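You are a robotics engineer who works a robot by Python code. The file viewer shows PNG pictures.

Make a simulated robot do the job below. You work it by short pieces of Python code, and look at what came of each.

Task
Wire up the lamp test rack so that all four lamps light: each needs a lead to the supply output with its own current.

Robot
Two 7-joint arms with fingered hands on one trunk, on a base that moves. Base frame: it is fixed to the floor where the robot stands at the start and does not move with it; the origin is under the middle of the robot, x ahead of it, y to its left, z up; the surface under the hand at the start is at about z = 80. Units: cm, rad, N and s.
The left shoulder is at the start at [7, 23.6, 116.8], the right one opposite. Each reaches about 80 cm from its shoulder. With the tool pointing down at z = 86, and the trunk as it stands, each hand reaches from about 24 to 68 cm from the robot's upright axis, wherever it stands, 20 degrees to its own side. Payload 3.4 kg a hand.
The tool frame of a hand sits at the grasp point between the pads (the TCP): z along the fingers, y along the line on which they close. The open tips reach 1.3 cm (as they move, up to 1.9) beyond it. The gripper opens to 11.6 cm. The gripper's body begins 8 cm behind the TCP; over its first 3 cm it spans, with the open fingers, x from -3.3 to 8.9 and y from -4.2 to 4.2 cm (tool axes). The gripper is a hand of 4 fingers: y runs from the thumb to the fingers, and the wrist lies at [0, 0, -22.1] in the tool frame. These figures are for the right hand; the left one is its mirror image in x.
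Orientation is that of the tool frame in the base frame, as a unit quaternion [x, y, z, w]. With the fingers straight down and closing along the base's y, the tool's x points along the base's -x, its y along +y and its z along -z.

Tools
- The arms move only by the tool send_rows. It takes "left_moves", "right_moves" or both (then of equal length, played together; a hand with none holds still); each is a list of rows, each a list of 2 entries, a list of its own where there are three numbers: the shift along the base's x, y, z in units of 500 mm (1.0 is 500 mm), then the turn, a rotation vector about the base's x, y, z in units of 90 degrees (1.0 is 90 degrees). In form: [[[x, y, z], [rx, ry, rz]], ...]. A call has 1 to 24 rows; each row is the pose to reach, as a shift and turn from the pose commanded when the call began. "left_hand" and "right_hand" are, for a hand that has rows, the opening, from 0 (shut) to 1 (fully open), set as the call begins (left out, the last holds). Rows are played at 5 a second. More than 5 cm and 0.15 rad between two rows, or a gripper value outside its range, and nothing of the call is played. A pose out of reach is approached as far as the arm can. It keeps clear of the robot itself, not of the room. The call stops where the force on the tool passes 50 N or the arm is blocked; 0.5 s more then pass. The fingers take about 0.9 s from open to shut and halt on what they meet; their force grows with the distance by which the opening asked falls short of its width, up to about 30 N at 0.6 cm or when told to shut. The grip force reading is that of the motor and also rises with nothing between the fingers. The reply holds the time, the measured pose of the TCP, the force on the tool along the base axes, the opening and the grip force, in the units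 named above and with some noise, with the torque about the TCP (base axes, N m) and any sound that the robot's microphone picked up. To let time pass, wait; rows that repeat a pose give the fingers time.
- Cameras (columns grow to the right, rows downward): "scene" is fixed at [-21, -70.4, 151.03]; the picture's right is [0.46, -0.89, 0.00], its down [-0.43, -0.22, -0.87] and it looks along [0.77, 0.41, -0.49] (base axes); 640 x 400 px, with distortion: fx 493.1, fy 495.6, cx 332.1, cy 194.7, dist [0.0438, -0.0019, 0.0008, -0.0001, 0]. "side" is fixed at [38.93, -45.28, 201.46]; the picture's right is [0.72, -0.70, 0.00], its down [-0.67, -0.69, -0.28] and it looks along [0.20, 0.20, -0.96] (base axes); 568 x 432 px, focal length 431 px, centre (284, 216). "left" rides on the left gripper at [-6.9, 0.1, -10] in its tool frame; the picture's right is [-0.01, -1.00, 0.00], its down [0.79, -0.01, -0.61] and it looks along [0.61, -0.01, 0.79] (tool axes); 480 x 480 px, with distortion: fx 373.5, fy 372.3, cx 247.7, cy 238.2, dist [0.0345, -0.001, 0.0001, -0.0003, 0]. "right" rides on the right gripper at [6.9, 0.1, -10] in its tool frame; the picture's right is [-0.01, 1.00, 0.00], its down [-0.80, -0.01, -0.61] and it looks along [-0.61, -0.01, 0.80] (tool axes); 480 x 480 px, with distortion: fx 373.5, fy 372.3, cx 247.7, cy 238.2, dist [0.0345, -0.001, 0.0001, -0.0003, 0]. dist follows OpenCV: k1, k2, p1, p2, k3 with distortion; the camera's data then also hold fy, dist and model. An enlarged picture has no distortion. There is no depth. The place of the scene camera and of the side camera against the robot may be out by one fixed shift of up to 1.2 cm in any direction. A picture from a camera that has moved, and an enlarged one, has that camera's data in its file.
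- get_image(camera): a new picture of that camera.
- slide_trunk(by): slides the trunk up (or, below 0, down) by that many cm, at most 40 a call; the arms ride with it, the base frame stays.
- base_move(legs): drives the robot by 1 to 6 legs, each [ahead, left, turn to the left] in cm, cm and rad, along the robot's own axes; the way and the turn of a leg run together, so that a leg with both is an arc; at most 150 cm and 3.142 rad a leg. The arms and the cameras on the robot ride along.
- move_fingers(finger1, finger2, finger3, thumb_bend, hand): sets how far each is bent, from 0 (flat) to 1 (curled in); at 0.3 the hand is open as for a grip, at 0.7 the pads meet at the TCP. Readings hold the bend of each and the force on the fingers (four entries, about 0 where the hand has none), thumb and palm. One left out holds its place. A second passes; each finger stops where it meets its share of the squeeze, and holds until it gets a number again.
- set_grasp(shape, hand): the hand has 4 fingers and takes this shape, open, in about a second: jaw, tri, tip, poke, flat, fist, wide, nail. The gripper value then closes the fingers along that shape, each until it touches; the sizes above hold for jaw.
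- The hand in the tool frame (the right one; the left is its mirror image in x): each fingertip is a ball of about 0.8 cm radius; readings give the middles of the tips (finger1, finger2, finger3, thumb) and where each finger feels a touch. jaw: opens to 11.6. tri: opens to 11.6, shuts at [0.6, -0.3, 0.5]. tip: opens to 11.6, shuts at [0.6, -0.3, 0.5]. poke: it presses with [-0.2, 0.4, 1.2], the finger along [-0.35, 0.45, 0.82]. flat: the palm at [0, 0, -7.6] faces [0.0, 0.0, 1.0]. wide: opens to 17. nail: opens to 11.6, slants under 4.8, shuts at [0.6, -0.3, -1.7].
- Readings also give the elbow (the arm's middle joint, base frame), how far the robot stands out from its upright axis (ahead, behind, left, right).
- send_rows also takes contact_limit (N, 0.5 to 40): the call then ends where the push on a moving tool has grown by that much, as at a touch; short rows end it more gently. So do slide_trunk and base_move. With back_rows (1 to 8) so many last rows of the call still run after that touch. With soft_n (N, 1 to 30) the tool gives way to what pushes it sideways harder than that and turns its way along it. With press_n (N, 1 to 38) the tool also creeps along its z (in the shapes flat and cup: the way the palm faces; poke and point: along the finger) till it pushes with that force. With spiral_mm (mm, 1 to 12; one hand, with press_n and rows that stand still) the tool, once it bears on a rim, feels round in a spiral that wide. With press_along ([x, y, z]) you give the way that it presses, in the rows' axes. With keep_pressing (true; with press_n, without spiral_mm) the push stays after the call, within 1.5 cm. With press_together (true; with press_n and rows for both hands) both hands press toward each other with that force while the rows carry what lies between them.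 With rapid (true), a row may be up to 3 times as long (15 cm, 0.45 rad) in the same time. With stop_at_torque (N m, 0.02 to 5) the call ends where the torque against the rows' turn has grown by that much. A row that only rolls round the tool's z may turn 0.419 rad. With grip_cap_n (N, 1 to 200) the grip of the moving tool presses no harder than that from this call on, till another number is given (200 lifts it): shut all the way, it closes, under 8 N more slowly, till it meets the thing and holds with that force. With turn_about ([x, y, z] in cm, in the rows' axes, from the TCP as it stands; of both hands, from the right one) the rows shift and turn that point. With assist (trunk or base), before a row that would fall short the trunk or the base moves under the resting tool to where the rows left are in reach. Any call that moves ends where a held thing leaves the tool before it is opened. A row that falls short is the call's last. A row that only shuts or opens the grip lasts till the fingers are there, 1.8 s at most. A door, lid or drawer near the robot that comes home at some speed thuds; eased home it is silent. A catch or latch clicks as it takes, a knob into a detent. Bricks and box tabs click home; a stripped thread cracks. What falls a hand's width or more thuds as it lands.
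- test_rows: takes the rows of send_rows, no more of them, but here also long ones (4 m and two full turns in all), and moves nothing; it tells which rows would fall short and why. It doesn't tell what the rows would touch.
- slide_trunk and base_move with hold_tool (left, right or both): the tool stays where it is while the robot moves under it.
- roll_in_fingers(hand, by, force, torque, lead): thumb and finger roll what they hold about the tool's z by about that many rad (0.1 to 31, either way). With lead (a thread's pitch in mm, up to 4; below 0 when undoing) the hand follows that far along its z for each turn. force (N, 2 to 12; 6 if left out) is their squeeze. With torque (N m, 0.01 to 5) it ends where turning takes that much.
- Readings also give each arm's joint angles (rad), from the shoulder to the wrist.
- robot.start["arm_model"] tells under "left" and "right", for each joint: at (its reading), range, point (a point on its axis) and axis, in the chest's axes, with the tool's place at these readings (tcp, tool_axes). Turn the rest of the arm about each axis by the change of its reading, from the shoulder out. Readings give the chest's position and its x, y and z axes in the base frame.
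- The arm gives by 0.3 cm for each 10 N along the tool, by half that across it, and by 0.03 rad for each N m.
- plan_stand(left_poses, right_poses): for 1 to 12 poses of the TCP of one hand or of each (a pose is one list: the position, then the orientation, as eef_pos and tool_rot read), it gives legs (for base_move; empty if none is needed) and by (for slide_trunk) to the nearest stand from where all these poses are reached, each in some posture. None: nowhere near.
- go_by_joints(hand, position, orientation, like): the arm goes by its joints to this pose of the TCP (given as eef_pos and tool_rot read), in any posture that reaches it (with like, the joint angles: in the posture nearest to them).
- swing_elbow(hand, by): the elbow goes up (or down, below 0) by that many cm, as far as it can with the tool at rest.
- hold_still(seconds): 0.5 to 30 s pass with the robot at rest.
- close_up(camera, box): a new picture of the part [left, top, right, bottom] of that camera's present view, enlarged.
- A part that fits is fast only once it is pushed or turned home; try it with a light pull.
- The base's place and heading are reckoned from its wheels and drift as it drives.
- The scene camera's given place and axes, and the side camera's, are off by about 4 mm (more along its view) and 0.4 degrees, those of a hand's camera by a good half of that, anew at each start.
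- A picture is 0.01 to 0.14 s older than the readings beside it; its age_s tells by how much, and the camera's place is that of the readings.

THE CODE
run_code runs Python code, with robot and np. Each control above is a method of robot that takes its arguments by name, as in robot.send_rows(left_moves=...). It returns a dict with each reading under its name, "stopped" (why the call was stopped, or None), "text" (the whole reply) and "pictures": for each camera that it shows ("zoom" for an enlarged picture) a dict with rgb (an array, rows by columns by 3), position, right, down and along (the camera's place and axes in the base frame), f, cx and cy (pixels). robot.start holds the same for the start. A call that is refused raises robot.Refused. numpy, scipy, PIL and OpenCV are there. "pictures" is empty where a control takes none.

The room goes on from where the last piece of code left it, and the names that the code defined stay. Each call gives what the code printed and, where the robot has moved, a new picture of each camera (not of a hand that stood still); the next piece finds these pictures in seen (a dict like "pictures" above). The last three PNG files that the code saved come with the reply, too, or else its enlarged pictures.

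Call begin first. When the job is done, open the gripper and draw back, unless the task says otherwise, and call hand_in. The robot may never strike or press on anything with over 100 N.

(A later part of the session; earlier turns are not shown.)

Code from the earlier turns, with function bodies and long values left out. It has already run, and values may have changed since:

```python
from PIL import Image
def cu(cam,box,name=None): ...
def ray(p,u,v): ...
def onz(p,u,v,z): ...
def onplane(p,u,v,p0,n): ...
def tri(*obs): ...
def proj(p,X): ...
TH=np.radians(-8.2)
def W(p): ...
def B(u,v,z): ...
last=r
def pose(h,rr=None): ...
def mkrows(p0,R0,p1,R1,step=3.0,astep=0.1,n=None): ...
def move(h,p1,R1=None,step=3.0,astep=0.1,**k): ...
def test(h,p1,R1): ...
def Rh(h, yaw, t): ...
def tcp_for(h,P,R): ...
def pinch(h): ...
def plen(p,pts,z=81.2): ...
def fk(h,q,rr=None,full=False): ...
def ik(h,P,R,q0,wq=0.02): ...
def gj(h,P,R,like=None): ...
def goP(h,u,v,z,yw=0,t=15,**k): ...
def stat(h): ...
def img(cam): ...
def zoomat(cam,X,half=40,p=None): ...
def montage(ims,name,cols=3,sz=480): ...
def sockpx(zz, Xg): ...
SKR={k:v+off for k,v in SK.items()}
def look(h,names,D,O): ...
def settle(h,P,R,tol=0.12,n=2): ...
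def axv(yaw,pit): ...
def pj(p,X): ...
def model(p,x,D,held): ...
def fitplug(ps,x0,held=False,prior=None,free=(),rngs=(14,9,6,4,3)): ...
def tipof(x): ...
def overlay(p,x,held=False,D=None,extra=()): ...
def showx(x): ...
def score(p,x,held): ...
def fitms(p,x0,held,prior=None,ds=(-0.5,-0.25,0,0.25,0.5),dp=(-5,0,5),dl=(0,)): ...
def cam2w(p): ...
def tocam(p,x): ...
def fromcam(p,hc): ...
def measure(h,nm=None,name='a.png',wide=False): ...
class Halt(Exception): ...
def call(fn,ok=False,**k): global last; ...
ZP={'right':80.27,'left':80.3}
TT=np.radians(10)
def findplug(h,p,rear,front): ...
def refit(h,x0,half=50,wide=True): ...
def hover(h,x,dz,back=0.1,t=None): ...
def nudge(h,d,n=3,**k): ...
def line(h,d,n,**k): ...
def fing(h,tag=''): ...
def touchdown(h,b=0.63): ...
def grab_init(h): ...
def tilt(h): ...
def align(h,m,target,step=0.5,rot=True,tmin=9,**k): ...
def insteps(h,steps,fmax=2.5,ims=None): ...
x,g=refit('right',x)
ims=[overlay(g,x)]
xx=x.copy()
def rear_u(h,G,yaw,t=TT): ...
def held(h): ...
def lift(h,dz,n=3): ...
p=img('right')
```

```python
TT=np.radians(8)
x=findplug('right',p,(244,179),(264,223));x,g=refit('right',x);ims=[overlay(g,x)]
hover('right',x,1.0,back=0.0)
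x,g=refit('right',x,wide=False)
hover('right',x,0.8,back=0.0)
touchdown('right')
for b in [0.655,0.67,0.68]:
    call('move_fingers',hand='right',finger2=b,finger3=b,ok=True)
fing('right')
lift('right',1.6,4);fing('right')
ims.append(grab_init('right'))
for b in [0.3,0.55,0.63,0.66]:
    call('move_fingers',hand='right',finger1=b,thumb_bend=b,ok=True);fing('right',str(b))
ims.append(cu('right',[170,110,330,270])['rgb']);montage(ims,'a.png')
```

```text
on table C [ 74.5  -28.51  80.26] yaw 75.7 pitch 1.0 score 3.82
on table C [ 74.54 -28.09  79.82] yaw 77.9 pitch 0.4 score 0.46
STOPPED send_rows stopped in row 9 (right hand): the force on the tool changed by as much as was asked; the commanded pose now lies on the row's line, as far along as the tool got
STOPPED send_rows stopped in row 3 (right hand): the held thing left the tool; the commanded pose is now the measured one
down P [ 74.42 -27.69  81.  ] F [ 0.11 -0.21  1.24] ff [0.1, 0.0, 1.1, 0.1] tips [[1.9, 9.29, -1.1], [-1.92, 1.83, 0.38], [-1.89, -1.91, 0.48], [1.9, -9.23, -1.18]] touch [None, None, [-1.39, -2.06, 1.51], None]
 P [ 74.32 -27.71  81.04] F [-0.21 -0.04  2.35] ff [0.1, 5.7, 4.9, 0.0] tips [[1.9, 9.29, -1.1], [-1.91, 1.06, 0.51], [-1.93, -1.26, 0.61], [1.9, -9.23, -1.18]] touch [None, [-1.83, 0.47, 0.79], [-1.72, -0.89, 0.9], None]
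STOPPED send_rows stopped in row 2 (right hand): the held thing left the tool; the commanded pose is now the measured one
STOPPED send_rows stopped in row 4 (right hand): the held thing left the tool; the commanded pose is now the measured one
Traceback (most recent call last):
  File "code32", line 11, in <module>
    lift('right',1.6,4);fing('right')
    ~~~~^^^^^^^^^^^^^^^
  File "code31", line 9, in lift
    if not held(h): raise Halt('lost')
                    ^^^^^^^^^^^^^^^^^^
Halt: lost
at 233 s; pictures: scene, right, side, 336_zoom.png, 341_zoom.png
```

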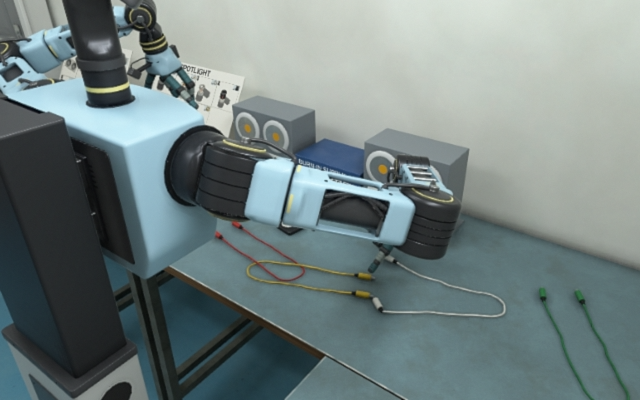

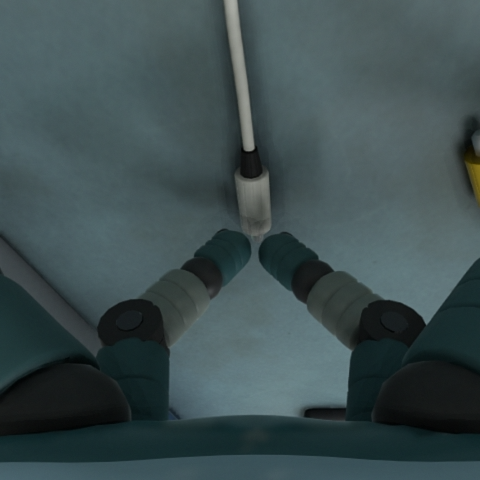

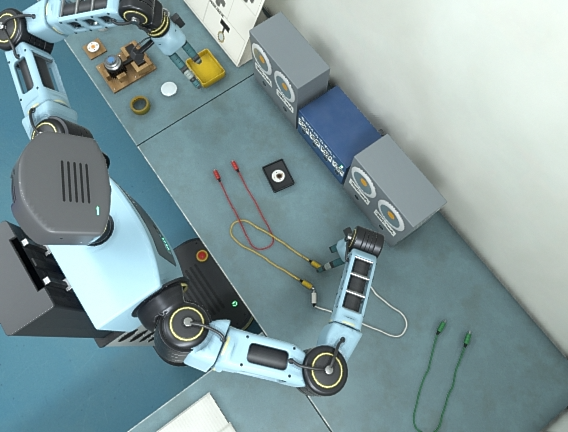

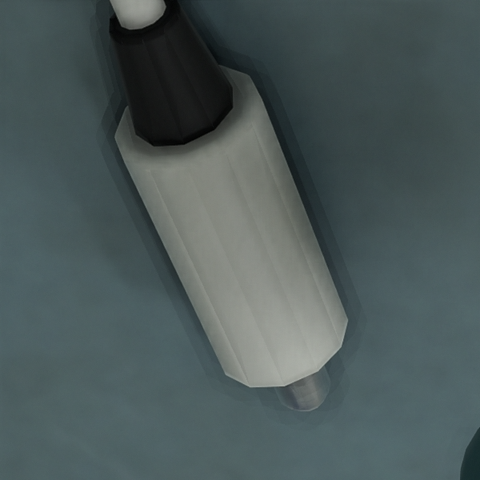

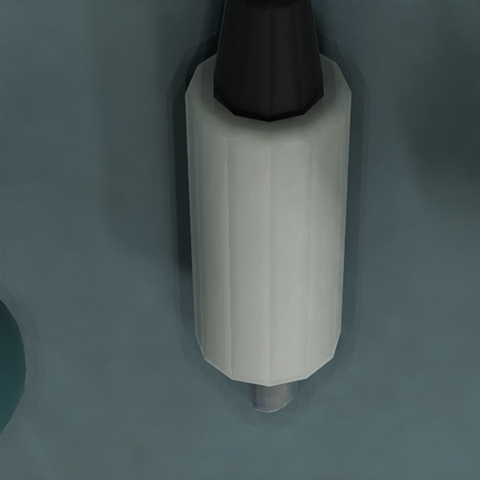

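```python
TT=np.radians(15)
def refit(h,x0,half=60,wide=True):
    g=zoomat(h,x0[:3],half)
    pr=lambda y:np.array([(y[2]-ZP[h])*60,y[4]*150])
    x,s=fitms(g,x0,False,pr,ds=(-0.3,0,0.3),dp=(0,),dl=(-0.2,0,0.2))
    if s<2.3: x,s=fitms(g,x0,False,pr,ds=(-0.9,-0.6,-0.3,0,0.3,0.6,0.9),dp=(0,),dl=(-0.6,-0.35,0,0.35,0.6))
    print('on table',showx(x),'score',round(s,2))
    if s<1.5:
        Image.fromarray(overlay(g,x)).save('c.png');raise Halt('bad fit')
    return x,g
call('move_fingers',hand='right',finger2=0.58,finger3=0.58,ok=True);call('hold_still',seconds=0.5)
p=img('right')
x=findplug('right',p,(252,176),(256,222));x,g=refit('right',x);ims=[overlay(g,x)]
hover('right',x,1.2)
x,g=refit('right',x);ims.append(overlay(g,x))
hover('right',x,0.9)
montage(ims,'a.png',cols=2)
```

```text
on table C [ 74.18 -28.61  80.42] yaw 81.8 pitch -0.5 score 3.58
on table C [ 74.21 -28.57  80.28] yaw 81.9 pitch -0.1 score 3.33
at 240 s; pictures: scene, right, side, a.png
```

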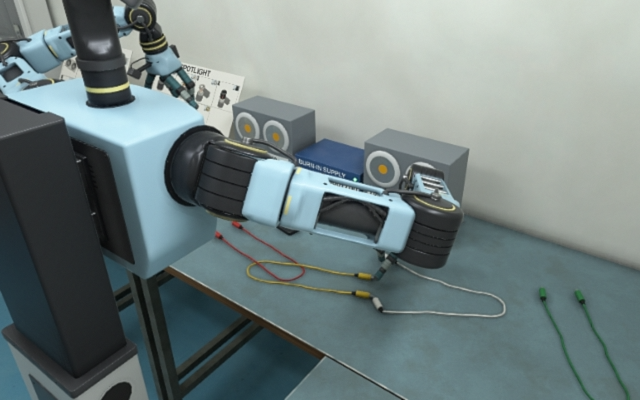

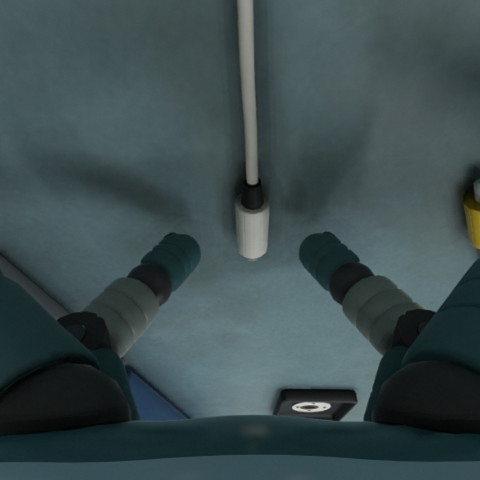

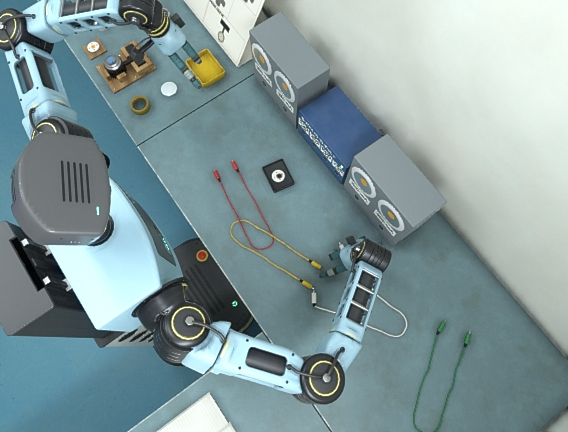

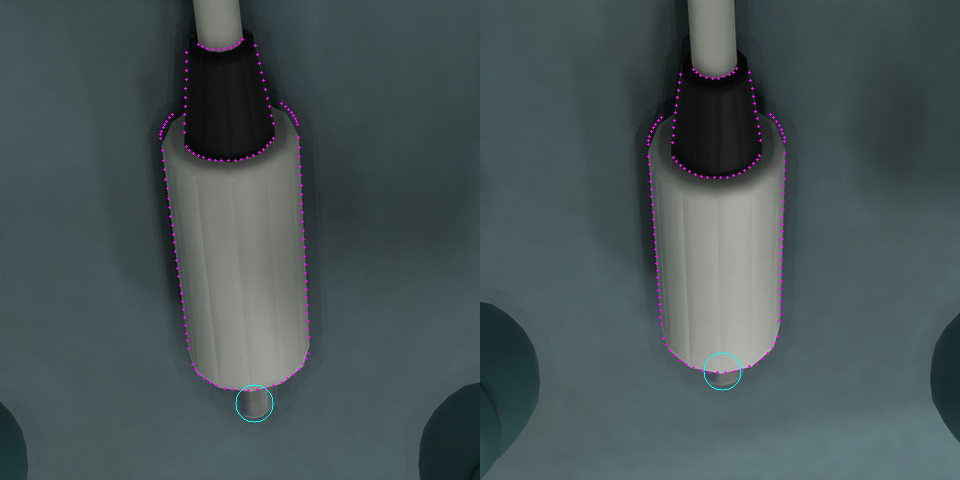

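```python
TT=np.radians(13)
hover('right',x,0.8)
def pinchlight(h,fmin=2.5):
    for b in [0.655,0.665,0.673,0.68,0.687,0.695]:
        call('move_fingers',hand=h,finger2=b,finger3=b,ok=True)
        if b>0.66 and np.mean(last[h+'_finger forces'][1:3])>fmin: break
    fing(h,'pinch %.3f'%b);return b
touchdown('right')
pinchlight('right')
lift('right',1.7,5);fing('right')
ims=[grab_init('right')]
for b in [0.3,0.55,0.63,0.66]:
    call('move_fingers',hand='right',finger1=b,thumb_bend=b,ok=True);fing('right',str(b))
ims.append(cu('right',[170,110,330,270])['rgb']);montage(ims,'a.png',cols=2)
```

```text
STOPPED send_rows stopped in row 7 (right hand): the force on the tool changed by as much as was asked; the commanded pose now lies on the row's line, as far along as the tool got
down P [ 74.05 -28.61  80.89] F [ 0.14 -0.24  1.12] ff [0.0, 0.0, 0.1, 0.0] tips [[1.9, 9.29, -1.1], [-1.84, 1.99, 0.37], [-1.9, -1.9, 0.43], [1.9, -9.23, -1.18]] touch None
pinch 0.687 P [ 74.05 -28.61  80.9 ] F [ 0.77 -0.22  2.58] ff [0.0, 2.9, 3.9, 0.1] tips [[1.9, 9.29, -1.1], [-1.87, 1.05, 0.44], [-1.87, -1.41, 0.4], [1.9, -9.23, -1.18]] touch [None, [-1.83, 0.43, 0.63], [-1.7, -0.87, 0.8], None]
Traceback (most recent call last):
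  File "code34", line 11, in <module>
    lift('right',1.7,5);fing('right')
    ~~~~^^^^^^^^^^^^^^^
  File "code31", line 9, in lift
    if not held(h): raise Halt('lost')
                    ^^^^^^^^^^^^^^^^^^
Halt: lost
at 254 s; pictures: scene, right, side
```

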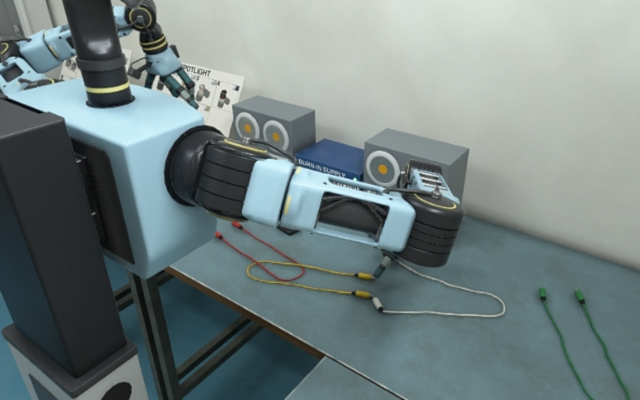

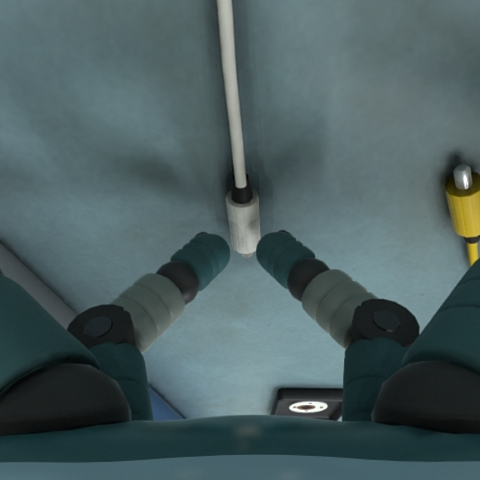

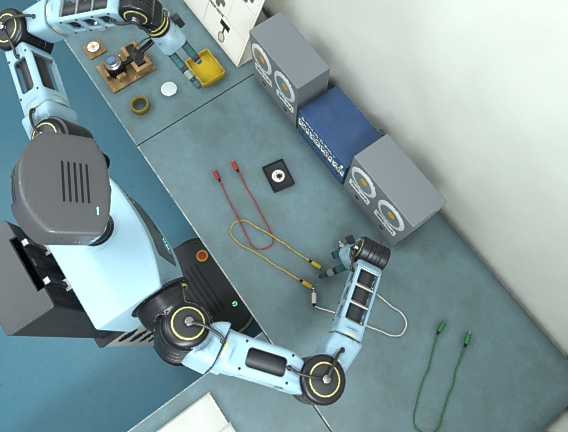

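```python
def touchdown(h,b=0.63):
    call('move_fingers',hand=h,finger2=b,finger3=b,ok=True)
    line(h,[0,0,-1.6],10,contact_limit=2.0)
    for i in range(6):
        rr=nudge(h,[0,0,-0.05 if i else 0],4,ok=True)
        if max(rr[h+'_finger forces'][1:3])>0.5: break
        if rr.get(h+'_mean force',[0,0,0])[2]>2.5: fing(h,'other touch');raise Halt('something else touches')
    for i in range(4):
        rr=nudge(h,[0,0,0.06],4,ok=True)
        if max(rr[h+'_finger forces'][1:3])<0.3: break
    fing(h,'down')
def pinchlight(h,fmin=2.5):
    for b in [0.685,0.695,0.705,0.72]:
        call('move_fingers',hand=h,finger2=b,finger3=b,ok=True)
        if min(last[h+'_finger forces'][1:3])>fmin: break
    fing(h,'pinch %.3f'%b);return b
call('move_fingers',hand='right',finger2=0.58,finger3=0.58,ok=True);call('hold_still',seconds=0.5)
x,g=refit('right',x)
TT=np.radians(11)
hover('right',x,0.8)
touchdown('right')
pinchlight('right')
lift('right',1.7,5);fing('right')
ims=[grab_init('right')]
for b in [0.3,0.55,0.63,0.66]:
    call('move_fingers',hand='right',finger1=b,thumb_bend=b,ok=True);fing('right',str(b))
ims.append(cu('right',[170,110,330,270])['rgb']);montage(ims,'a.png',cols=2)
```

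```text
on table C [ 74.09 -28.37  80.34] yaw 85.6 pitch -0.2 score 3.48
STOPPED send_rows stopped in row 7 (right hand): the force on the tool changed by as much as was asked; the commanded pose now lies on the row's line, as far along as the tool got
STOPPED send_rows stopped in row 3 (right hand): the held thing left the tool; the commanded pose is now the measured one
down P [ 74.12 -28.28  81.08] F [0.1  0.01 0.08] ff [0.1, 0.0, 0.0, 0.0] tips [[1.9, 9.29, -1.1], [-1.96, 1.8, 0.43], [-2.03, -1.87, 0.59], [1.9, -9.23, -1.18]] touch None
pinch 0.685 P [ 74.05 -28.22  81.  ] F [-0.09  0.15  0.1 ] ff [0.0, 4.3, 4.7, 0.1] tips [[1.9, 9.29, -1.1], [-1.9, 1.26, 0.49], [-1.92, -1.25, 0.46], [1.9, -9.23, -1.18]] touch [None, [-1.79, 0.64, 0.65], [-1.81, -0.56, 0.7], None]
 P [ 74.13 -28.3   82.71] F [ 0.11 -0.08 -0.2 ] ff [0.1, 4.7, 4.9, 0.0] tips [[1.9, 9.29, -1.1], [-1.9, 1.26, 0.49], [-1.88, -1.04, 0.53], [1.9, -9.23, -1.18]] touch [None, [-1.82, 0.56, 0.73], [-1.74, -0.6, 0.63], None]
init C [ 73.92 -28.31  81.96] yaw 85.8 pitch 0.4 2.91 (array([ 0.09,  0.12, 14.02]), array([0.01, 0.67, 0.74]))
0.3 P [ 74.14 -28.35  82.75] F [-0.25  0.04 -0.12] ff [0.0, 3.9, 4.1, 0.0] tips [[1.84, 7.54, 0.09], [-1.91, 1.11, 0.38], [-1.83, -1.25, 0.54], [1.9, -6.63, 0.36]] touch [None, [-1.86, 0.65, 0.6], [-1.84, -0.59, 0.7], None]
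0.55 P [ 74.14 -28.35  82.75] F [-0.13  0.18 -0.1 ] ff [0.0, 3.5, 3.7, 0.1] tips [[1.92, 5.01, 0.81], [-1.9, 1.24, 0.54], [-1.83, -1.25, 0.54], [1.9, -3.01, 0.5]] touch [None, [-1.85, 0.62, 0.75], [-1.8, -0.62, 0.65], None]
0.63 P [ 74.14 -28.35  82.75] F [-0.17  0.06  0.03] ff [0.0, 0.1, 0.1, 0.1] tips [[1.92, 1.82, 0.49], [-1.91, 1.0, 0.49], [-1.9, -0.87, 0.55], [1.93, -1.86, 0.46]] touch None
0.66 P [ 74.14 -28.35  82.75] F [ 0.01 -0.02 -0.06] ff [0.1, 0.1, 0.0, 0.0] tips [[1.96, 1.4, 0.47], [-1.83, 1.09, 0.5], [-1.9, -1.06, 0.48], [1.89, -1.37, 0.53]] touch None
at 272 s; pictures: scene, right, side, a.png
```

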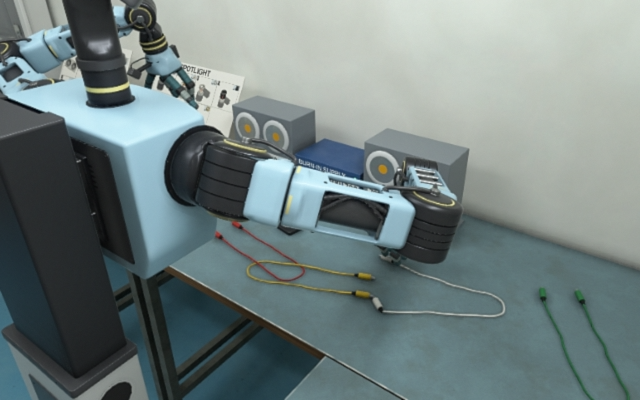

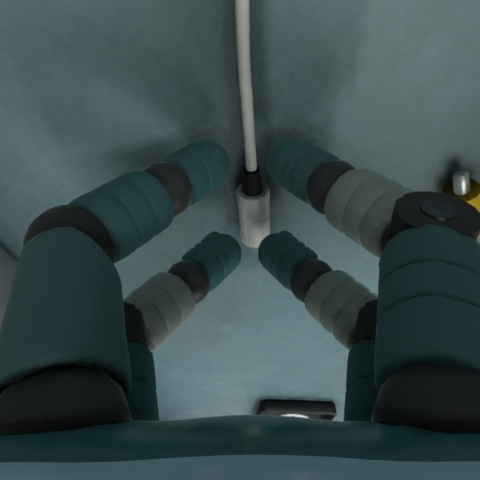

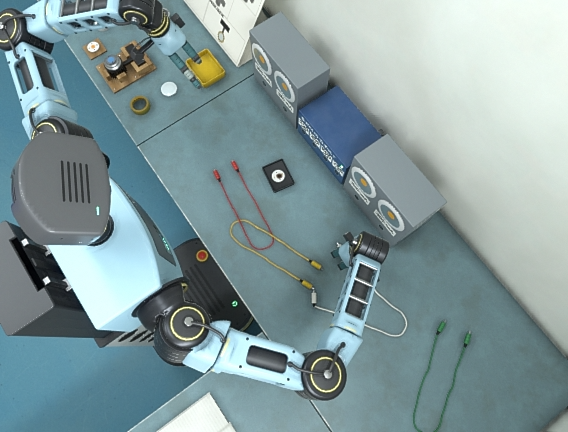

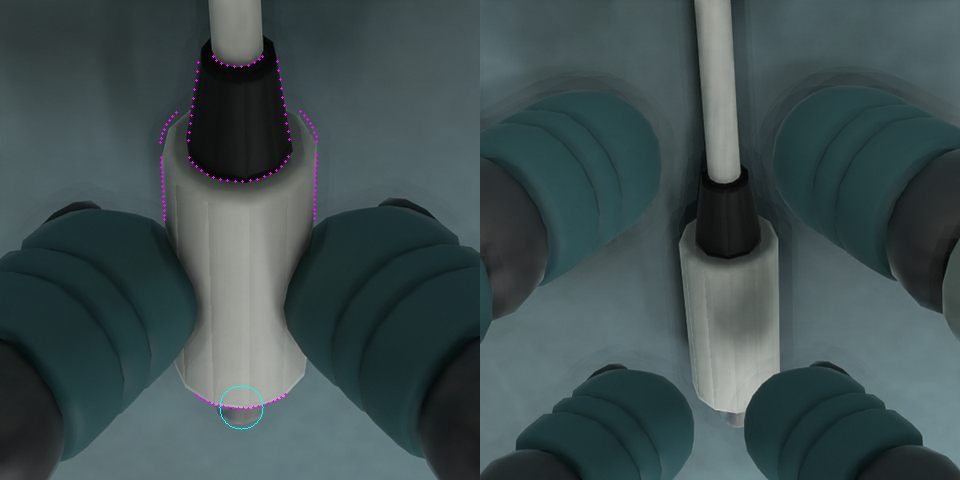

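```python
def mf(h,f=None,r=None):
    k={}
    if f is not None: k.update(finger2=float(f),finger3=float(f))
    if r is not None: k.update(finger1=float(r),thumb_bend=float(r))
    return call('move_fingers',hand=h,ok=True,**k)
def openhand(h):
    mf(h,0.58,0.0)
    for i in range(4):
        if max(last[h+'_bend'][0],last[h+'_bend'][3])<0.03: break
        mf(h,0.58,0.0)
openhand('right')
x,g=refit('right',x)
TT=np.radians(11)
hover('right',x,0.8)
touchdown('right')
b0=pinchlight('right')
lift('right',1.5,5);fing('right')
ims=[cu('right',[170,110,330,270])['rgb']]
for b in [0.3,0.55,0.63,0.66]:
    mf('right',b0,b);fing('right',str(b))
    ims.append(cu('right',[170,110,330,270])['rgb'])
montage(ims,'a.png',cols=3)
```

```text
on table C [ 73.76 -28.2   80.29] yaw 88.2 pitch 0.0 score 3.45
STOPPED send_rows stopped in row 8 (right hand): the force on the tool changed by as much as was asked; the commanded pose now lies on the row's line, as far along as the tool got
STOPPED send_rows stopped in row 4 (right hand): the held thing left the tool; the commanded pose is now the measured one
down P [ 73.67 -28.27  80.89] F [0.17 0.41 3.17] ff [0.1, 0.2, 0.0, 0.0] tips [[1.87, 9.15, -1.1], [-1.79, 1.86, 0.42], [-1.93, -2.03, 0.44], [1.82, -9.22, -1.17]] touch None
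pinch 0.685 P [ 73.83 -28.2   80.94] F [ 0.38 -0.19  2.39] ff [0.0, 3.2, 4.2, 0.0] tips [[1.87, 9.15, -1.1], [-1.89, 0.7, 0.21], [-1.94, -1.78, 0.51], [1.82, -9.22, -1.17]] touch [None, [-1.79, 0.13, 0.56], [-1.84, -1.18, 0.65], None]
 P [ 73.78 -28.39  82.54] F [-0.31  0.76 -1.2 ] ff [0.0, 4.6, 4.4, 0.1] tips [[1.87, 9.15, -1.1], [-1.91, 1.05, 0.37], [-1.84, -1.29, 0.34], [1.82, -9.22, -1.17]] touch [None, [-1.76, 0.57, 0.61], [-1.78, -0.8, 0.63], None]
0.3 P [ 73.79 -28.39  82.54] F [-0.06 -0.15 -0.26] ff [0.0, 1.8, 1.8, 0.0] tips [[1.91, 6.85, 0.38], [-1.89, 0.92, 0.43], [-1.9, -1.51, 0.48], [1.88, -6.64, 0.53]] touch [None, [-1.85, 0.28, 0.58], [-1.76, -0.94, 0.68], None]
0.55 P [ 73.79 -28.39  82.54] F [ 0.06  0.22 -0.32] ff [0.0, 1.8, 1.7, 0.0] tips [[1.88, 4.44, 0.72], [-1.88, 0.92, 0.28], [-1.97, -1.44, 0.54], [1.93, -3.05, 0.47]] touch [None, [-1.84, 0.4, 0.63], [-1.81, -0.79, 0.75], None]
0.63 P [ 73.74 -28.35  82.58] F [ 0.14 -0.11 -0.4 ] ff [0.1, 0.0, 0.1, 0.1] tips [[1.82, 1.93, 0.52], [-1.96, 1.18, 0.49], [-1.98, -0.84, 0.45], [1.86, -1.83, 0.48]] touch None
0.66 P [ 73.74 -28.35  82.58] F [0.09 0.1  0.02] ff [0.0, 0.0, 0.1, 0.0] tips [[1.9, 1.4, 0.45], [-1.88, 1.12, 0.44], [-1.88, -1.11, 0.45], [1.94, -1.41, 0.37]] touch None
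at 294 s; pictures: scene, side, a.png
```

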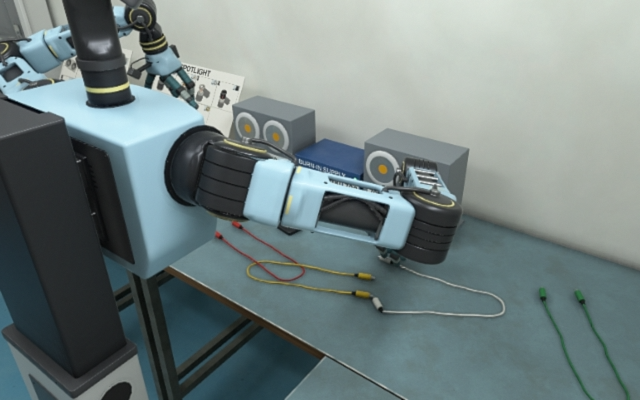

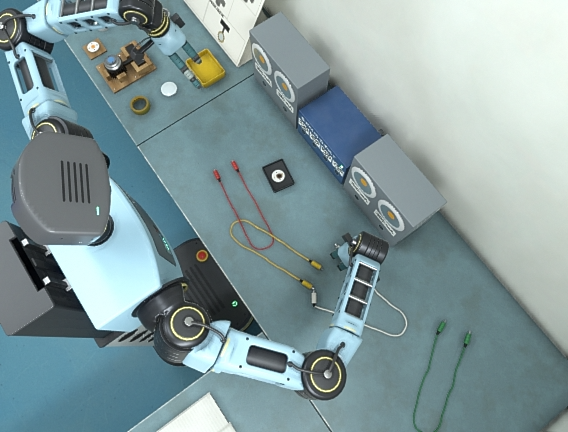

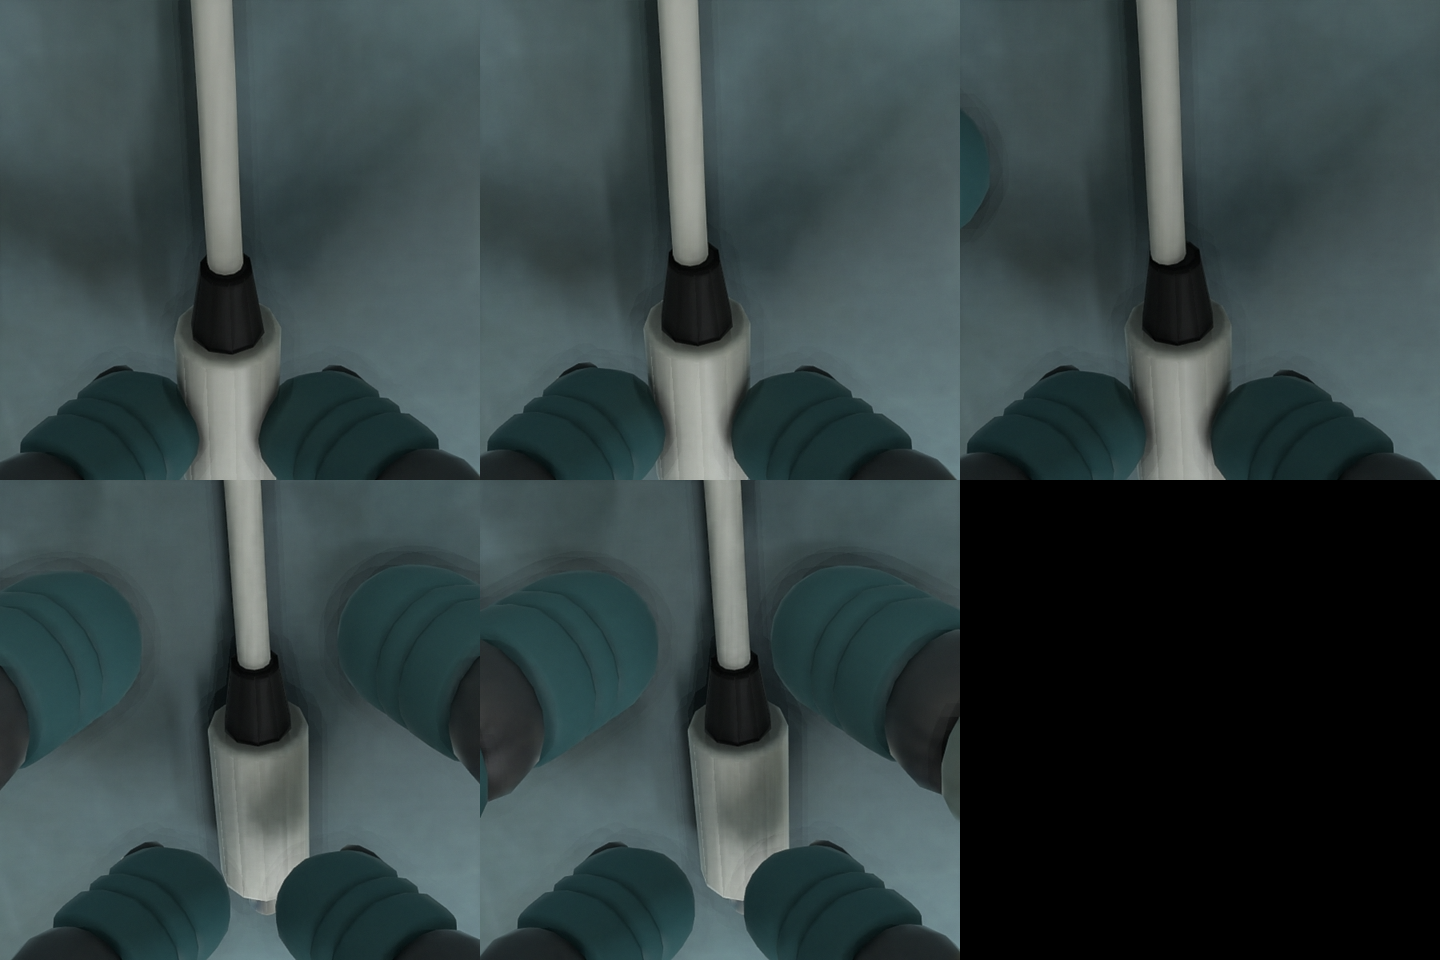

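```python
openhand('right')
line('right',[0,0,6],3)
def Rd(h,yaw,t=np.radians(72)): return Rh(h,yaw+np.pi,-t)
def bestik(h,P,R,seeds=None):
    out=[]
    for s in seeds or [[0.3,0.8,-0.8,1.6,-1.5,0.3,-0.5],[0.3,0.8,-0.8,1.6,0.5,-0.3,-2],[0.2,0.5,-0.3,1.5,-2.5,0.8,1.0],[0.5,1.0,-1,1.5,0,0.5,1],[0.5,1,-1,1.5,-1,1,-2]]:
        q,e=ik(h,P,R,np.array(s,float));out.append((round(e,1),np.round(q,2).tolist(),np.round(W(fk(h,q,full=True)[2][3])).tolist()))
    return out
for nm,u,v,z,yw in [('R300',84.5,-30.2,84.3,0),('S300',84.5,1,84.3,0),('wA',73.8,-28.2,80.8,88),('wA45',76,-28.2,80.8,45),('wB',59,-36,80.8,35),('red',63.8,10.8,80.8,85),('yel',65.5,-27.7,80.8,-75)]:
    R=Rd('right',TH+np.radians(yw));P=tcp_for('right',B(u,v,z),R)
    print(nm,'wrist',W(P+R.apply([0,0,-22.1])))
    for o in bestik('right',P,R): print('   ',o)
```

```text
R300 wrist [ 63.59 -30.2   93.09]
    (np.float64(0.0), [-0.01, -0.16, 0.23, 1.75, -2.78, 0.52, -2.11], [34.0, -23.0, 92.0])
    (np.float64(0.0), [1.21, 0.98, -1.97, 1.75, -0.49, -0.88, -2.58], [47.0, -48.0, 112.0])
    (np.float64(0.0), [-0.01, -0.16, 0.23, 1.75, -2.79, 0.52, -2.1], [34.0, -23.0, 92.0])
    (np.float64(0.0), [-0.04, 0.21, -0.05, 1.75, 0.03, -0.45, 1.76], [33.0, -32.0, 92.0])
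    (np.float64(0.0), [1.21, 0.98, -1.97, 1.75, -0.49, -0.88, -2.58], [47.0, -48.0, 112.0])
S300 wrist [63.59  1.   93.09]
    (np.float64(6.1), [0.34, -0.35, -0.59, 0.87, -1.65, -0.69, -2.95], [42.0, -16.0, 96.0])
    (np.float64(0.0), [1.27, -0.01, -2.08, 1.29, 0.02, -1.29, -2.64], [57.0, -24.0, 110.0])
    (np.float64(0.0), [1.51, -0.2, -2.43, 1.29, -2.81, 1.24, 0.78], [58.0, -19.0, 115.0])
    (np.float64(0.0), [0.31, -0.17, -0.76, 1.29, -0.99, -0.85, 2.76], [42.0, -20.0, 94.0])
    (np.float64(6.1), [0.34, -0.35, -0.59, 0.87, -1.65, -0.69, -2.95], [42.0, -16.0, 96.0])
wA wrist [ 73.07 -49.09  89.59]
    (np.float64(0.0), [1.27, 0.71, -2.38, 0.76, -2.75, -1.44, -0.82], [52.0, -43.0, 110.0])
    (np.float64(8.1), [0.26, 0.45, 0.1, 1.34, -1.57, 1.7, -2.95], [40.0, -39.0, 96.0])
    (np.float64(0.0), [1.0, 0.81, -1.67, 0.76, -0.16, 1.42, 2.52], [49.0, -44.0, 107.0])
    (np.float64(0.0), [1.05, 0.8, -1.79, 0.76, -0.08, 1.41, 2.49], [49.0, -44.0, 108.0])
    (np.float64(8.1), [0.26, 0.45, 0.1, 1.34, -1.57, 1.7, -2.95], [40.0, -39.0, 96.0])
wA45 wrist [ 61.22 -42.98  89.59]
    (np.float64(0.0), [1.07, 1.18, -1.92, 1.57, -2.33, -0.53, -1.21], [42.0, -51.0, 112.0])
    (np.float64(0.2), [-0.1, 0.35, 0.19, 1.58, -1.57, 0.99, -2.95], [32.0, -37.0, 93.0])
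    (np.float64(0.0), [1.05, 1.19, -1.89, 1.57, -2.35, -0.53, -1.2], [42.0, -51.0, 112.0])
    (np.float64(0.0), [0.77, 1.2, -1.54, 1.57, 0.56, 0.47, 2.09], [40.0, -51.0, 110.0])
    (np.float64(0.2), [-0.1, 0.35, 0.19, 1.58, -1.57, 0.99, -2.95], [32.0, -37.0, 93.0])
wB wrist [ 41.87 -47.99  89.59]
    (np.float64(0.0), [-0.12, 1.63, -1.13, 1.92, -2.06, -0.83, -1.66], [32.0, -54.0, 118.0])
    (np.float64(0.0), [-0.17, 1.64, -1.08, 1.92, -2.06, -0.84, -1.66], [32.0, -54.0, 118.0])
    (np.float64(0.0), [-0.19, 1.64, -1.06, 1.92, -2.06, -0.84, -1.66], [33.0, -54.0, 118.0])
    (np.float64(0.0), [0.07, 1.63, -1.31, 1.92, 1.06, 0.82, 1.49], [32.0, -54.0, 118.0])
    (np.float64(0.0), [-0.04, 1.63, -1.2, 1.92, -2.07, -0.83, -1.65], [32.0, -54.0, 118.0])
red wrist [ 61.98 -10.03  89.59]
    (np.float64(0.0), [1.2, 0.34, -2.08, 1.54, -2.19, -0.3, -1.38], [56.0, -34.0, 108.0])
    (np.float64(0.0), [0.37, 0.32, -1.0, 1.54, -1.53, 0.61, -2.82], [42.0, -33.0, 95.0])
    (np.float64(0.0), [1.05, 0.41, -1.88, 1.54, 0.37, 0.22, 2.19], [54.0, -35.0, 105.0])
    (np.float64(0.0), [1.08, 0.4, -1.93, 1.54, 0.52, 0.23, 2.07], [54.0, -35.0, 106.0])
    (np.float64(0.0), [0.35, 0.31, -0.97, 1.54, -1.55, 0.63, -2.81], [42.0, -33.0, 94.0])
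yel wrist [60.09 -7.51 89.59]
    (np.float64(0.0), [1.46, 0.05, -2.47, 1.55, -1.93, 1.92, 1.44], [58.0, -26.0, 114.0])
    (np.float64(1.5), [0.11, 0.06, -0.7, 1.5, -1.12, -1.96, -2.95], [36.0, -26.0, 92.0])
    (np.float64(0.0), [1.46, 0.05, -2.47, 1.55, -1.93, 1.92, 1.44], [58.0, -26.0, 114.0])
    (np.float64(0.0), [-0.05, -0.17, -0.44, 1.55, 1.72, 1.74, 0.04], [33.0, -21.0, 92.0])
    (np.float64(0.0), [1.46, 0.05, -2.47, 1.55, -1.93, 1.92, 1.44], [58.0, -26.0, 114.0])
at 298 s; pictures: scene, right, side
```

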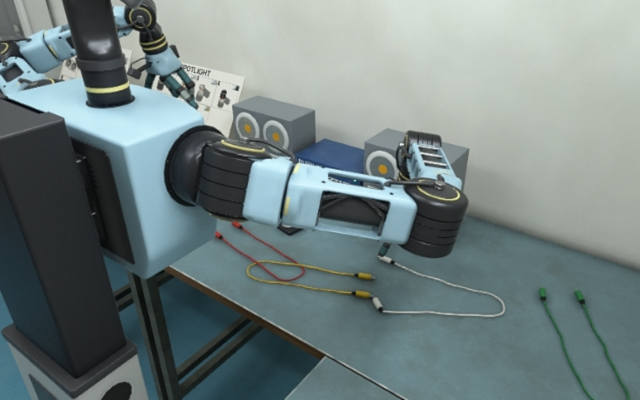

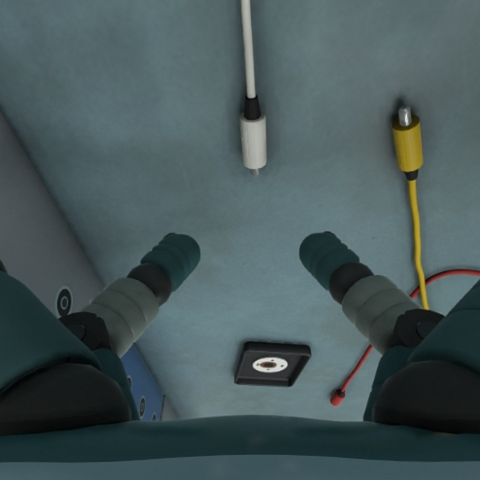

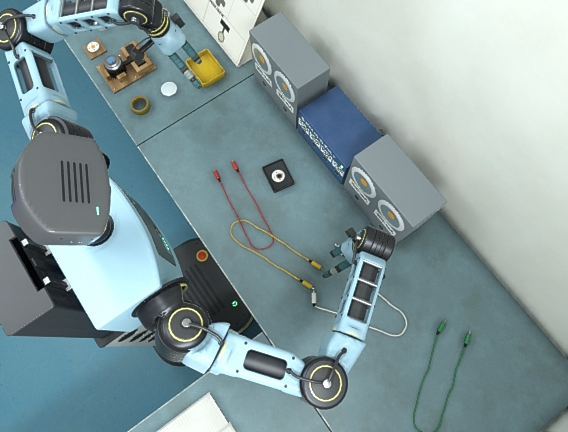

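```python
def goD(h,u,v,z,yw=0,t=72,**k):
    R=Rd(h,TH+np.radians(yw),np.radians(t));return move(h,tcp_for(h,B(u,v,z),R),R,**k)
def sweep(h,q0,q1,n=11):
    for s in np.linspace(0,1,n):
        P,R,pts=fk(h,(1-s)*np.array(q0)+s*np.array(q1),full=True)
        print(round(s,1),'tcp',np.round(W(P)),'wrist',np.round(W(pts[5])),'elbow',np.round(W(pts[3])))
goP('right',68,-36,106,yw=70,t=20);stat('right')
R=Rd('right',TH+np.radians(75));P=tcp_for('right',B(72,-28,106),R)
qq,e=ik('right',P,R,np.array([1.27,0.9,-2.1,1.2,-2.5,-1.0,-1.0]));print(qq,e)
sweep('right',last['right_joint angles'],qq)
```

```text
off by 0.41 0.005
right P [ 68.21 -35.77 106.27] q [1.328, 1.477, -1.063, 1.887, -1.257, 1.58, 0.791] F [0.0, 0.7, 0.4] elbow [ 36.39 -54.06 118.81] chest z 118.85
[ 2.04  1.13 -2.52  1.49 -2.81 -1.13 -0.46] 6.943598917518481
0.0 tcp [ 67. -38. 106.] wrist [ 65. -45. 127.] elbow [ 37. -54. 119.]
0.1 tcp [ 74. -38. 105.] wrist [ 66. -45. 125.] elbow [ 38. -54. 119.]
0.2 tcp [ 80. -39. 105.] wrist [ 67. -44. 122.] elbow [ 39. -53. 119.]
0.3 tcp [ 85. -40. 106.] wrist [ 69. -44. 120.] elbow [ 40. -53. 119.]
0.4 tcp [ 89. -40. 107.] wrist [ 70. -44. 118.] elbow [ 40. -53. 119.]
0.5 tcp [ 91. -38. 109.] wrist [ 70. -44. 116.] elbow [ 41. -52. 119.]
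0.6 tcp [ 91. -36. 111.] wrist [ 71. -44. 114.] elbow [ 42. -52. 120.]
0.7 tcp [ 90. -33. 111.] wrist [ 71. -45. 113.] elbow [ 43. -52. 120.]
0.8 tcp [ 87. -29. 111.] wrist [ 72. -45. 111.] elbow [ 43. -51. 121.]
0.9 tcp [ 82. -27. 109.] wrist [ 72. -47. 110.] elbow [ 44. -51. 122.]
1.0 tcp [ 76. -27. 106.] wrist [ 71. -48. 109.] elbow [ 44. -51. 123.]
at 300 s; pictures: scene, right, side
```

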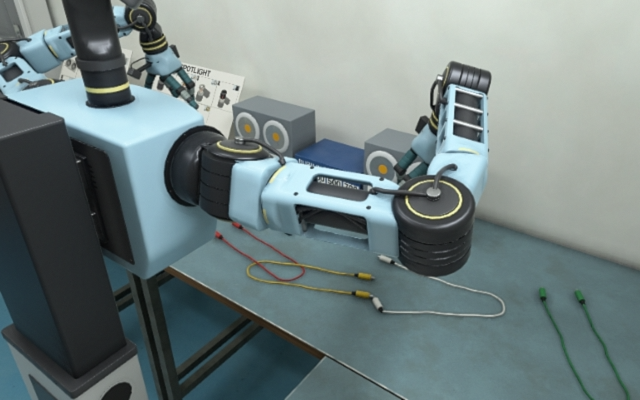

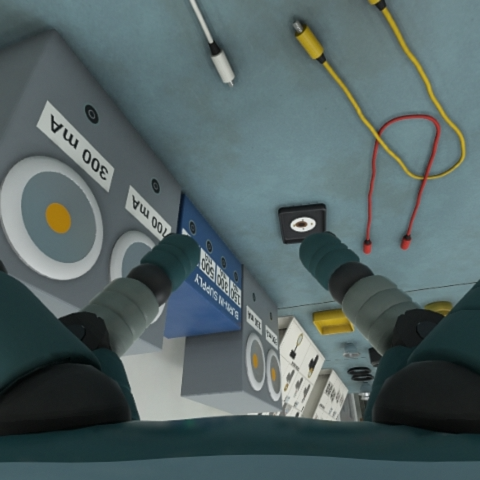

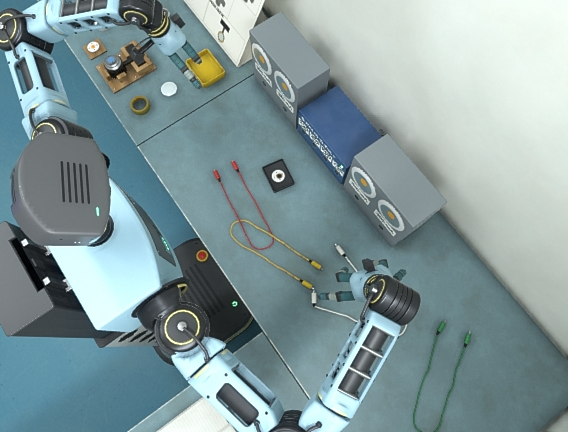

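```python
R=Rd('right',TH+np.radians(85));P=tcp_for('right',B(70,-28,100),R)
qq,e=ik('right',P,R,np.array([1.0,0.9,-1.5,1.0,-0.1,1.3,2.4]));print(qq,e)
sweep('right',last['right_joint angles'],qq,7)
gj('right',P,R,qq);stat('right')
R=Rd('right',TH+np.radians(88));print(test('right',tcp_for('right',B(73.8,-28.2,81),R),R))
```

```text
[ 1.69  1.36 -2.01  1.61 -0.2   1.17  2.91] 0.0016550283092114874
0.0 tcp [ 67. -38. 106.] wrist [ 65. -45. 127.] elbow [ 37. -54. 119.]
0.2 tcp [ 67. -34. 105.] wrist [ 66. -45. 124.] elbow [ 37. -54. 119.]
0.3 tcp [ 66. -32. 104.] wrist [ 67. -46. 121.] elbow [ 38. -53. 119.]
0.5 tcp [ 66. -30. 103.] wrist [ 68. -46. 118.] elbow [ 38. -53. 119.]
0.7 tcp [ 67. -28. 103.] wrist [ 68. -47. 115.] elbow [ 39. -53. 119.]
0.8 tcp [ 68. -28. 103.] wrist [ 68. -48. 112.] elbow [ 39. -53. 119.]
1.0 tcp [ 70. -28. 102.] wrist [ 68. -49. 109.] elbow [ 40. -53. 119.]
right P [ 69.98 -27.91 100.03] q [1.318, 1.388, -1.588, 1.628, -0.297, 1.18, 2.978] F [0.0, -0.4, -0.5] elbow [ 38.93 -53.08 117.09] chest z 118.92
every row is in reach
right fingertips at the last pose, as now bent (base frame): [[78.0, -40.5, 85.1], [71.7, -39.0, 81.0], [66.4, -38.1, 81.0], [59.9, -37.3, 85.1]]
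at 303 s; pictures: scene, right, side
```

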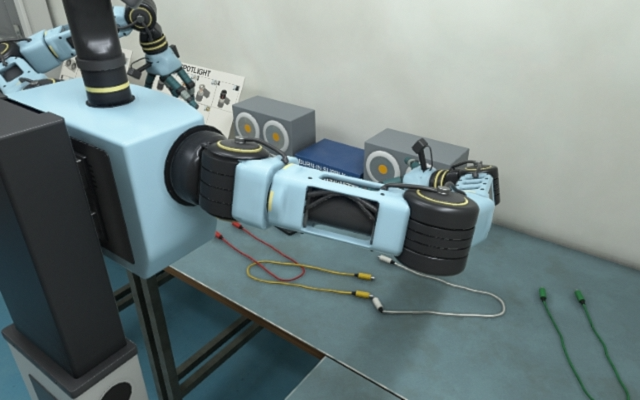

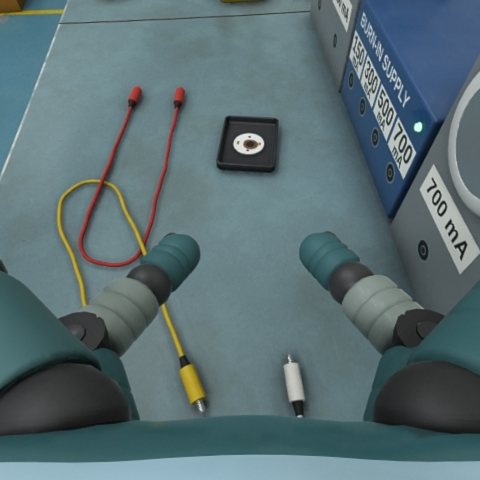

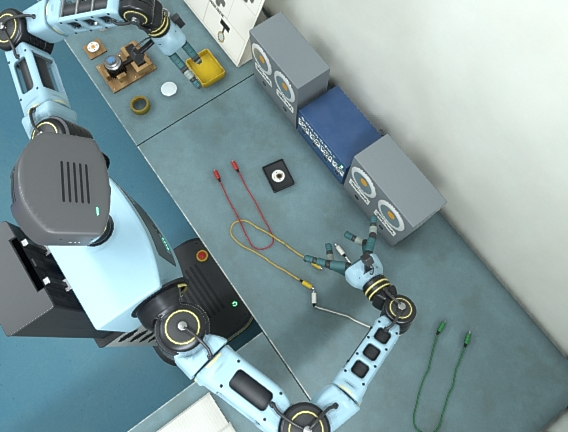

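```python
goD('right',73.8,-28.5,90,yw=88,step=2);stat('right')
goD('right',73.8,-28.3,84,yw=88,step=1.5);stat('right');call('hold_still',seconds=0.5)
p=img('right')
g=zoomat('right',x[:3],60,p)
xx,s=fitms(g,x,False,None,ds=(-0.6,-0.3,0,0.3,0.6),dp=(0,),dl=(-0.3,0,0.3));print(showx(xx),s)
zs=cu('scene',[350,170,510,300])
montage([p['rgb'],overlay(g,xx),zs['rgb']],'a.png')
```

```text
right P [ 73.78 -28.56  90.03] q [1.155, 1.075, -1.616, 1.176, -0.258, 1.307, 2.737] F [1.2, 0.3, -0.1] elbow [ 45.46 -49.77 112.53] chest z 118.92
right P [ 73.87 -28.31  83.96] q [1.038, 0.932, -1.616, 0.96, -0.229, 1.353, 2.606] F [-0.4, 0.1, -0.3] elbow [ 47.54 -47.22 109.26] chest z 118.92
C [ 73.38 -28.09  80.19] yaw 90.8 pitch 1.7 3.8120543614182725
at 307 s; pictures: scene, right, side, a.png
```

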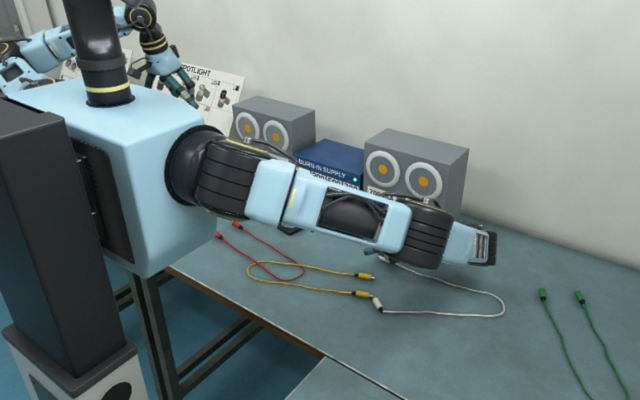

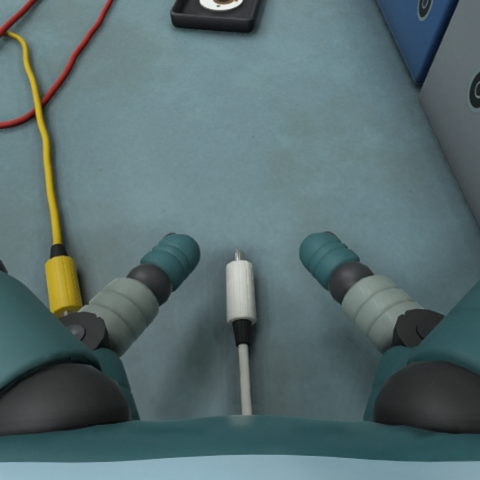

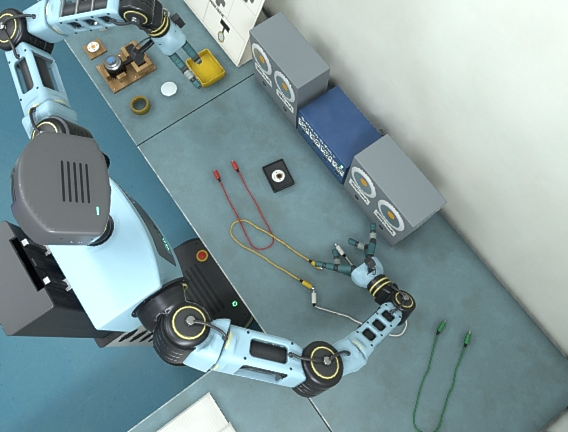

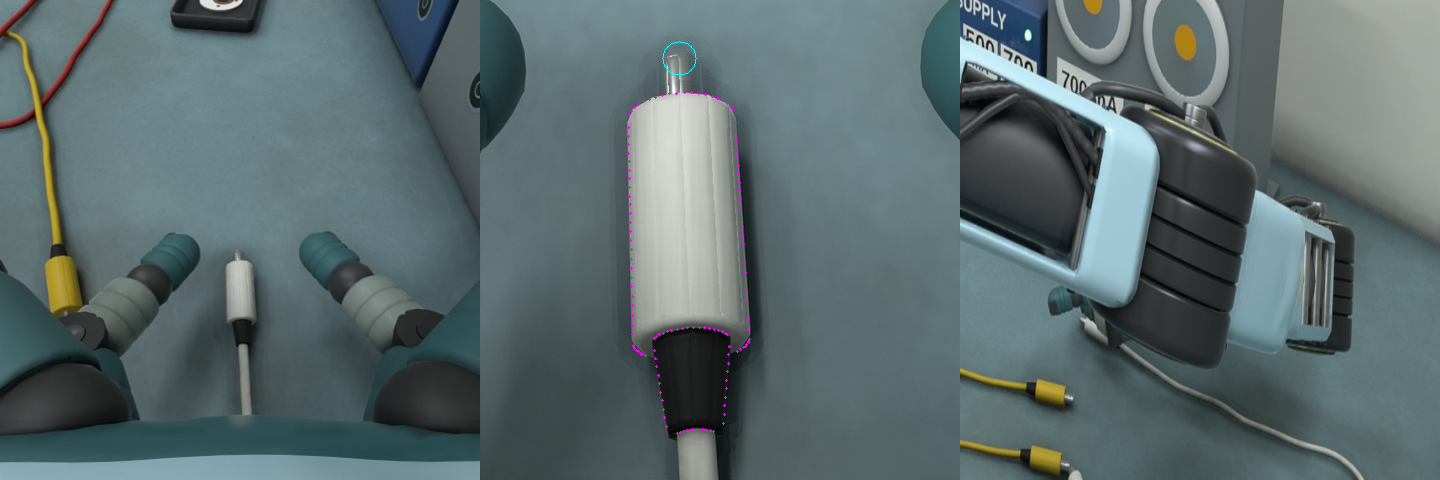

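```python
CAL={'right':np.array([0,0,-0.53]),'left':np.array([0,0,0.])}
def fixp(cam,p):
    if cam in CAL: p=dict(p);p['position']=np.array(p['position'])+cam2w(p)@CAL[cam]
    return p
def img(cam): return fixp(cam,robot.get_image(camera=cam)['pictures'][cam])
def cu(cam,box,name=None):
    p=fixp(cam,robot.close_up(camera=cam,box=[int(b) for b in box])['pictures']['zoom'])
    if name: Image.fromarray(p['rgb']).save(name)
    return p
ZP={'right':80.62,'left':80.62}
for k in SKR: SKR[k]=SKR[k]+B(-0.42,0,0.31)
TD=np.radians(72)
def hoverD(h,x,z,back=0.1,t=None):
    R=Rd(h,x[3],t or TD);G=x[:3]-back*axv(x[3],0);G[2]=z
    move(h,tcp_for(h,G,R),R,step=1.5);settle(h,G,R);call('hold_still',seconds=0.5)
x,g=refit('right',np.r_[xx[:3]+[0,-0.3,0.42],xx[3],0])
hoverD('right',x,82.0)
x,g=refit('right',x)
hoverD('right',x,81.6)
mf('right',0.62)
line('right',[0,0,-1.4],10,contact_limit=2.0);fing('right')
for i in range(3):
    rr=nudge('right',[0,0,-0.05 if i else 0],4,ok=True);fing('right')
    if rr.get('right_mean force',[0,0,0])[2]>2: break
a=cu('right',[170,170,330,330]);zs=cu('scene',[350,200,530,320])
montage([overlay(g,x),a['rgb'],zs['rgb']],'a.png')
```

```text
on table C [ 73.37 -28.39  80.63] yaw 90.8 pitch 1.5 score 3.76
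on table C [ 73.55 -28.44  80.68] yaw 91.0 pitch 1.0 score 3.57
STOPPED send_rows stopped in row 9 (right hand): the force on the tool changed by as much as was asked; the commanded pose now lies on the row's line, as far along as the tool got
 P [ 73.75 -28.49  80.7 ] F [-0.31  0.06  1.  ] ff [0.0, 0.4, 0.4, 0.0] tips [[1.84, 9.14, -1.07], [-1.88, 2.07, 0.48], [-1.95, -1.87, 0.54], [1.96, -9.23, -1.09]] touch [None, [-2.61, 1.95, 0.69], [-2.68, -1.84, 0.7], None]
STOPPED send_rows stopped in row 4 (right hand): the held thing left the tool; the commanded pose is now the measured one
 P [ 73.74 -28.48  80.7 ] F [-0.26 -0.12  0.52] ff [0.0, 0.2, 0.2, 0.0] tips [[1.84, 9.14, -1.07], [-1.91, 1.96, 0.42], [-1.9, -2.0, 0.41], [1.96, -9.23, -1.09]] touch None
 P [ 73.72 -28.48  80.68] F [-0.13 -0.33  0.83] ff [0.0, 0.7, 1.5, 0.0] tips [[1.84, 9.14, -1.07], [-1.86, 1.96, 0.49], [-1.92, -1.98, 0.49], [1.96, -9.23, -1.09]] touch [None, [-2.56, 2.02, 0.87], [-2.46, -2.1, 1.12], None]
 P [ 73.67 -28.45  80.63] F [-0.54 -0.57  2.55] ff [0.0, 1.7, 1.3, 0.1] tips [[1.84, 9.14, -1.07], [-1.92, 2.02, 0.4], [-1.9, -2.06, 0.32], [1.96, -9.23, -1.09]] touch [None, [-2.5, 2.1, 1.12], [-2.38, -2.11, 0.99], None]
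at 317 s; pictures: scene, right, side, a.png
```

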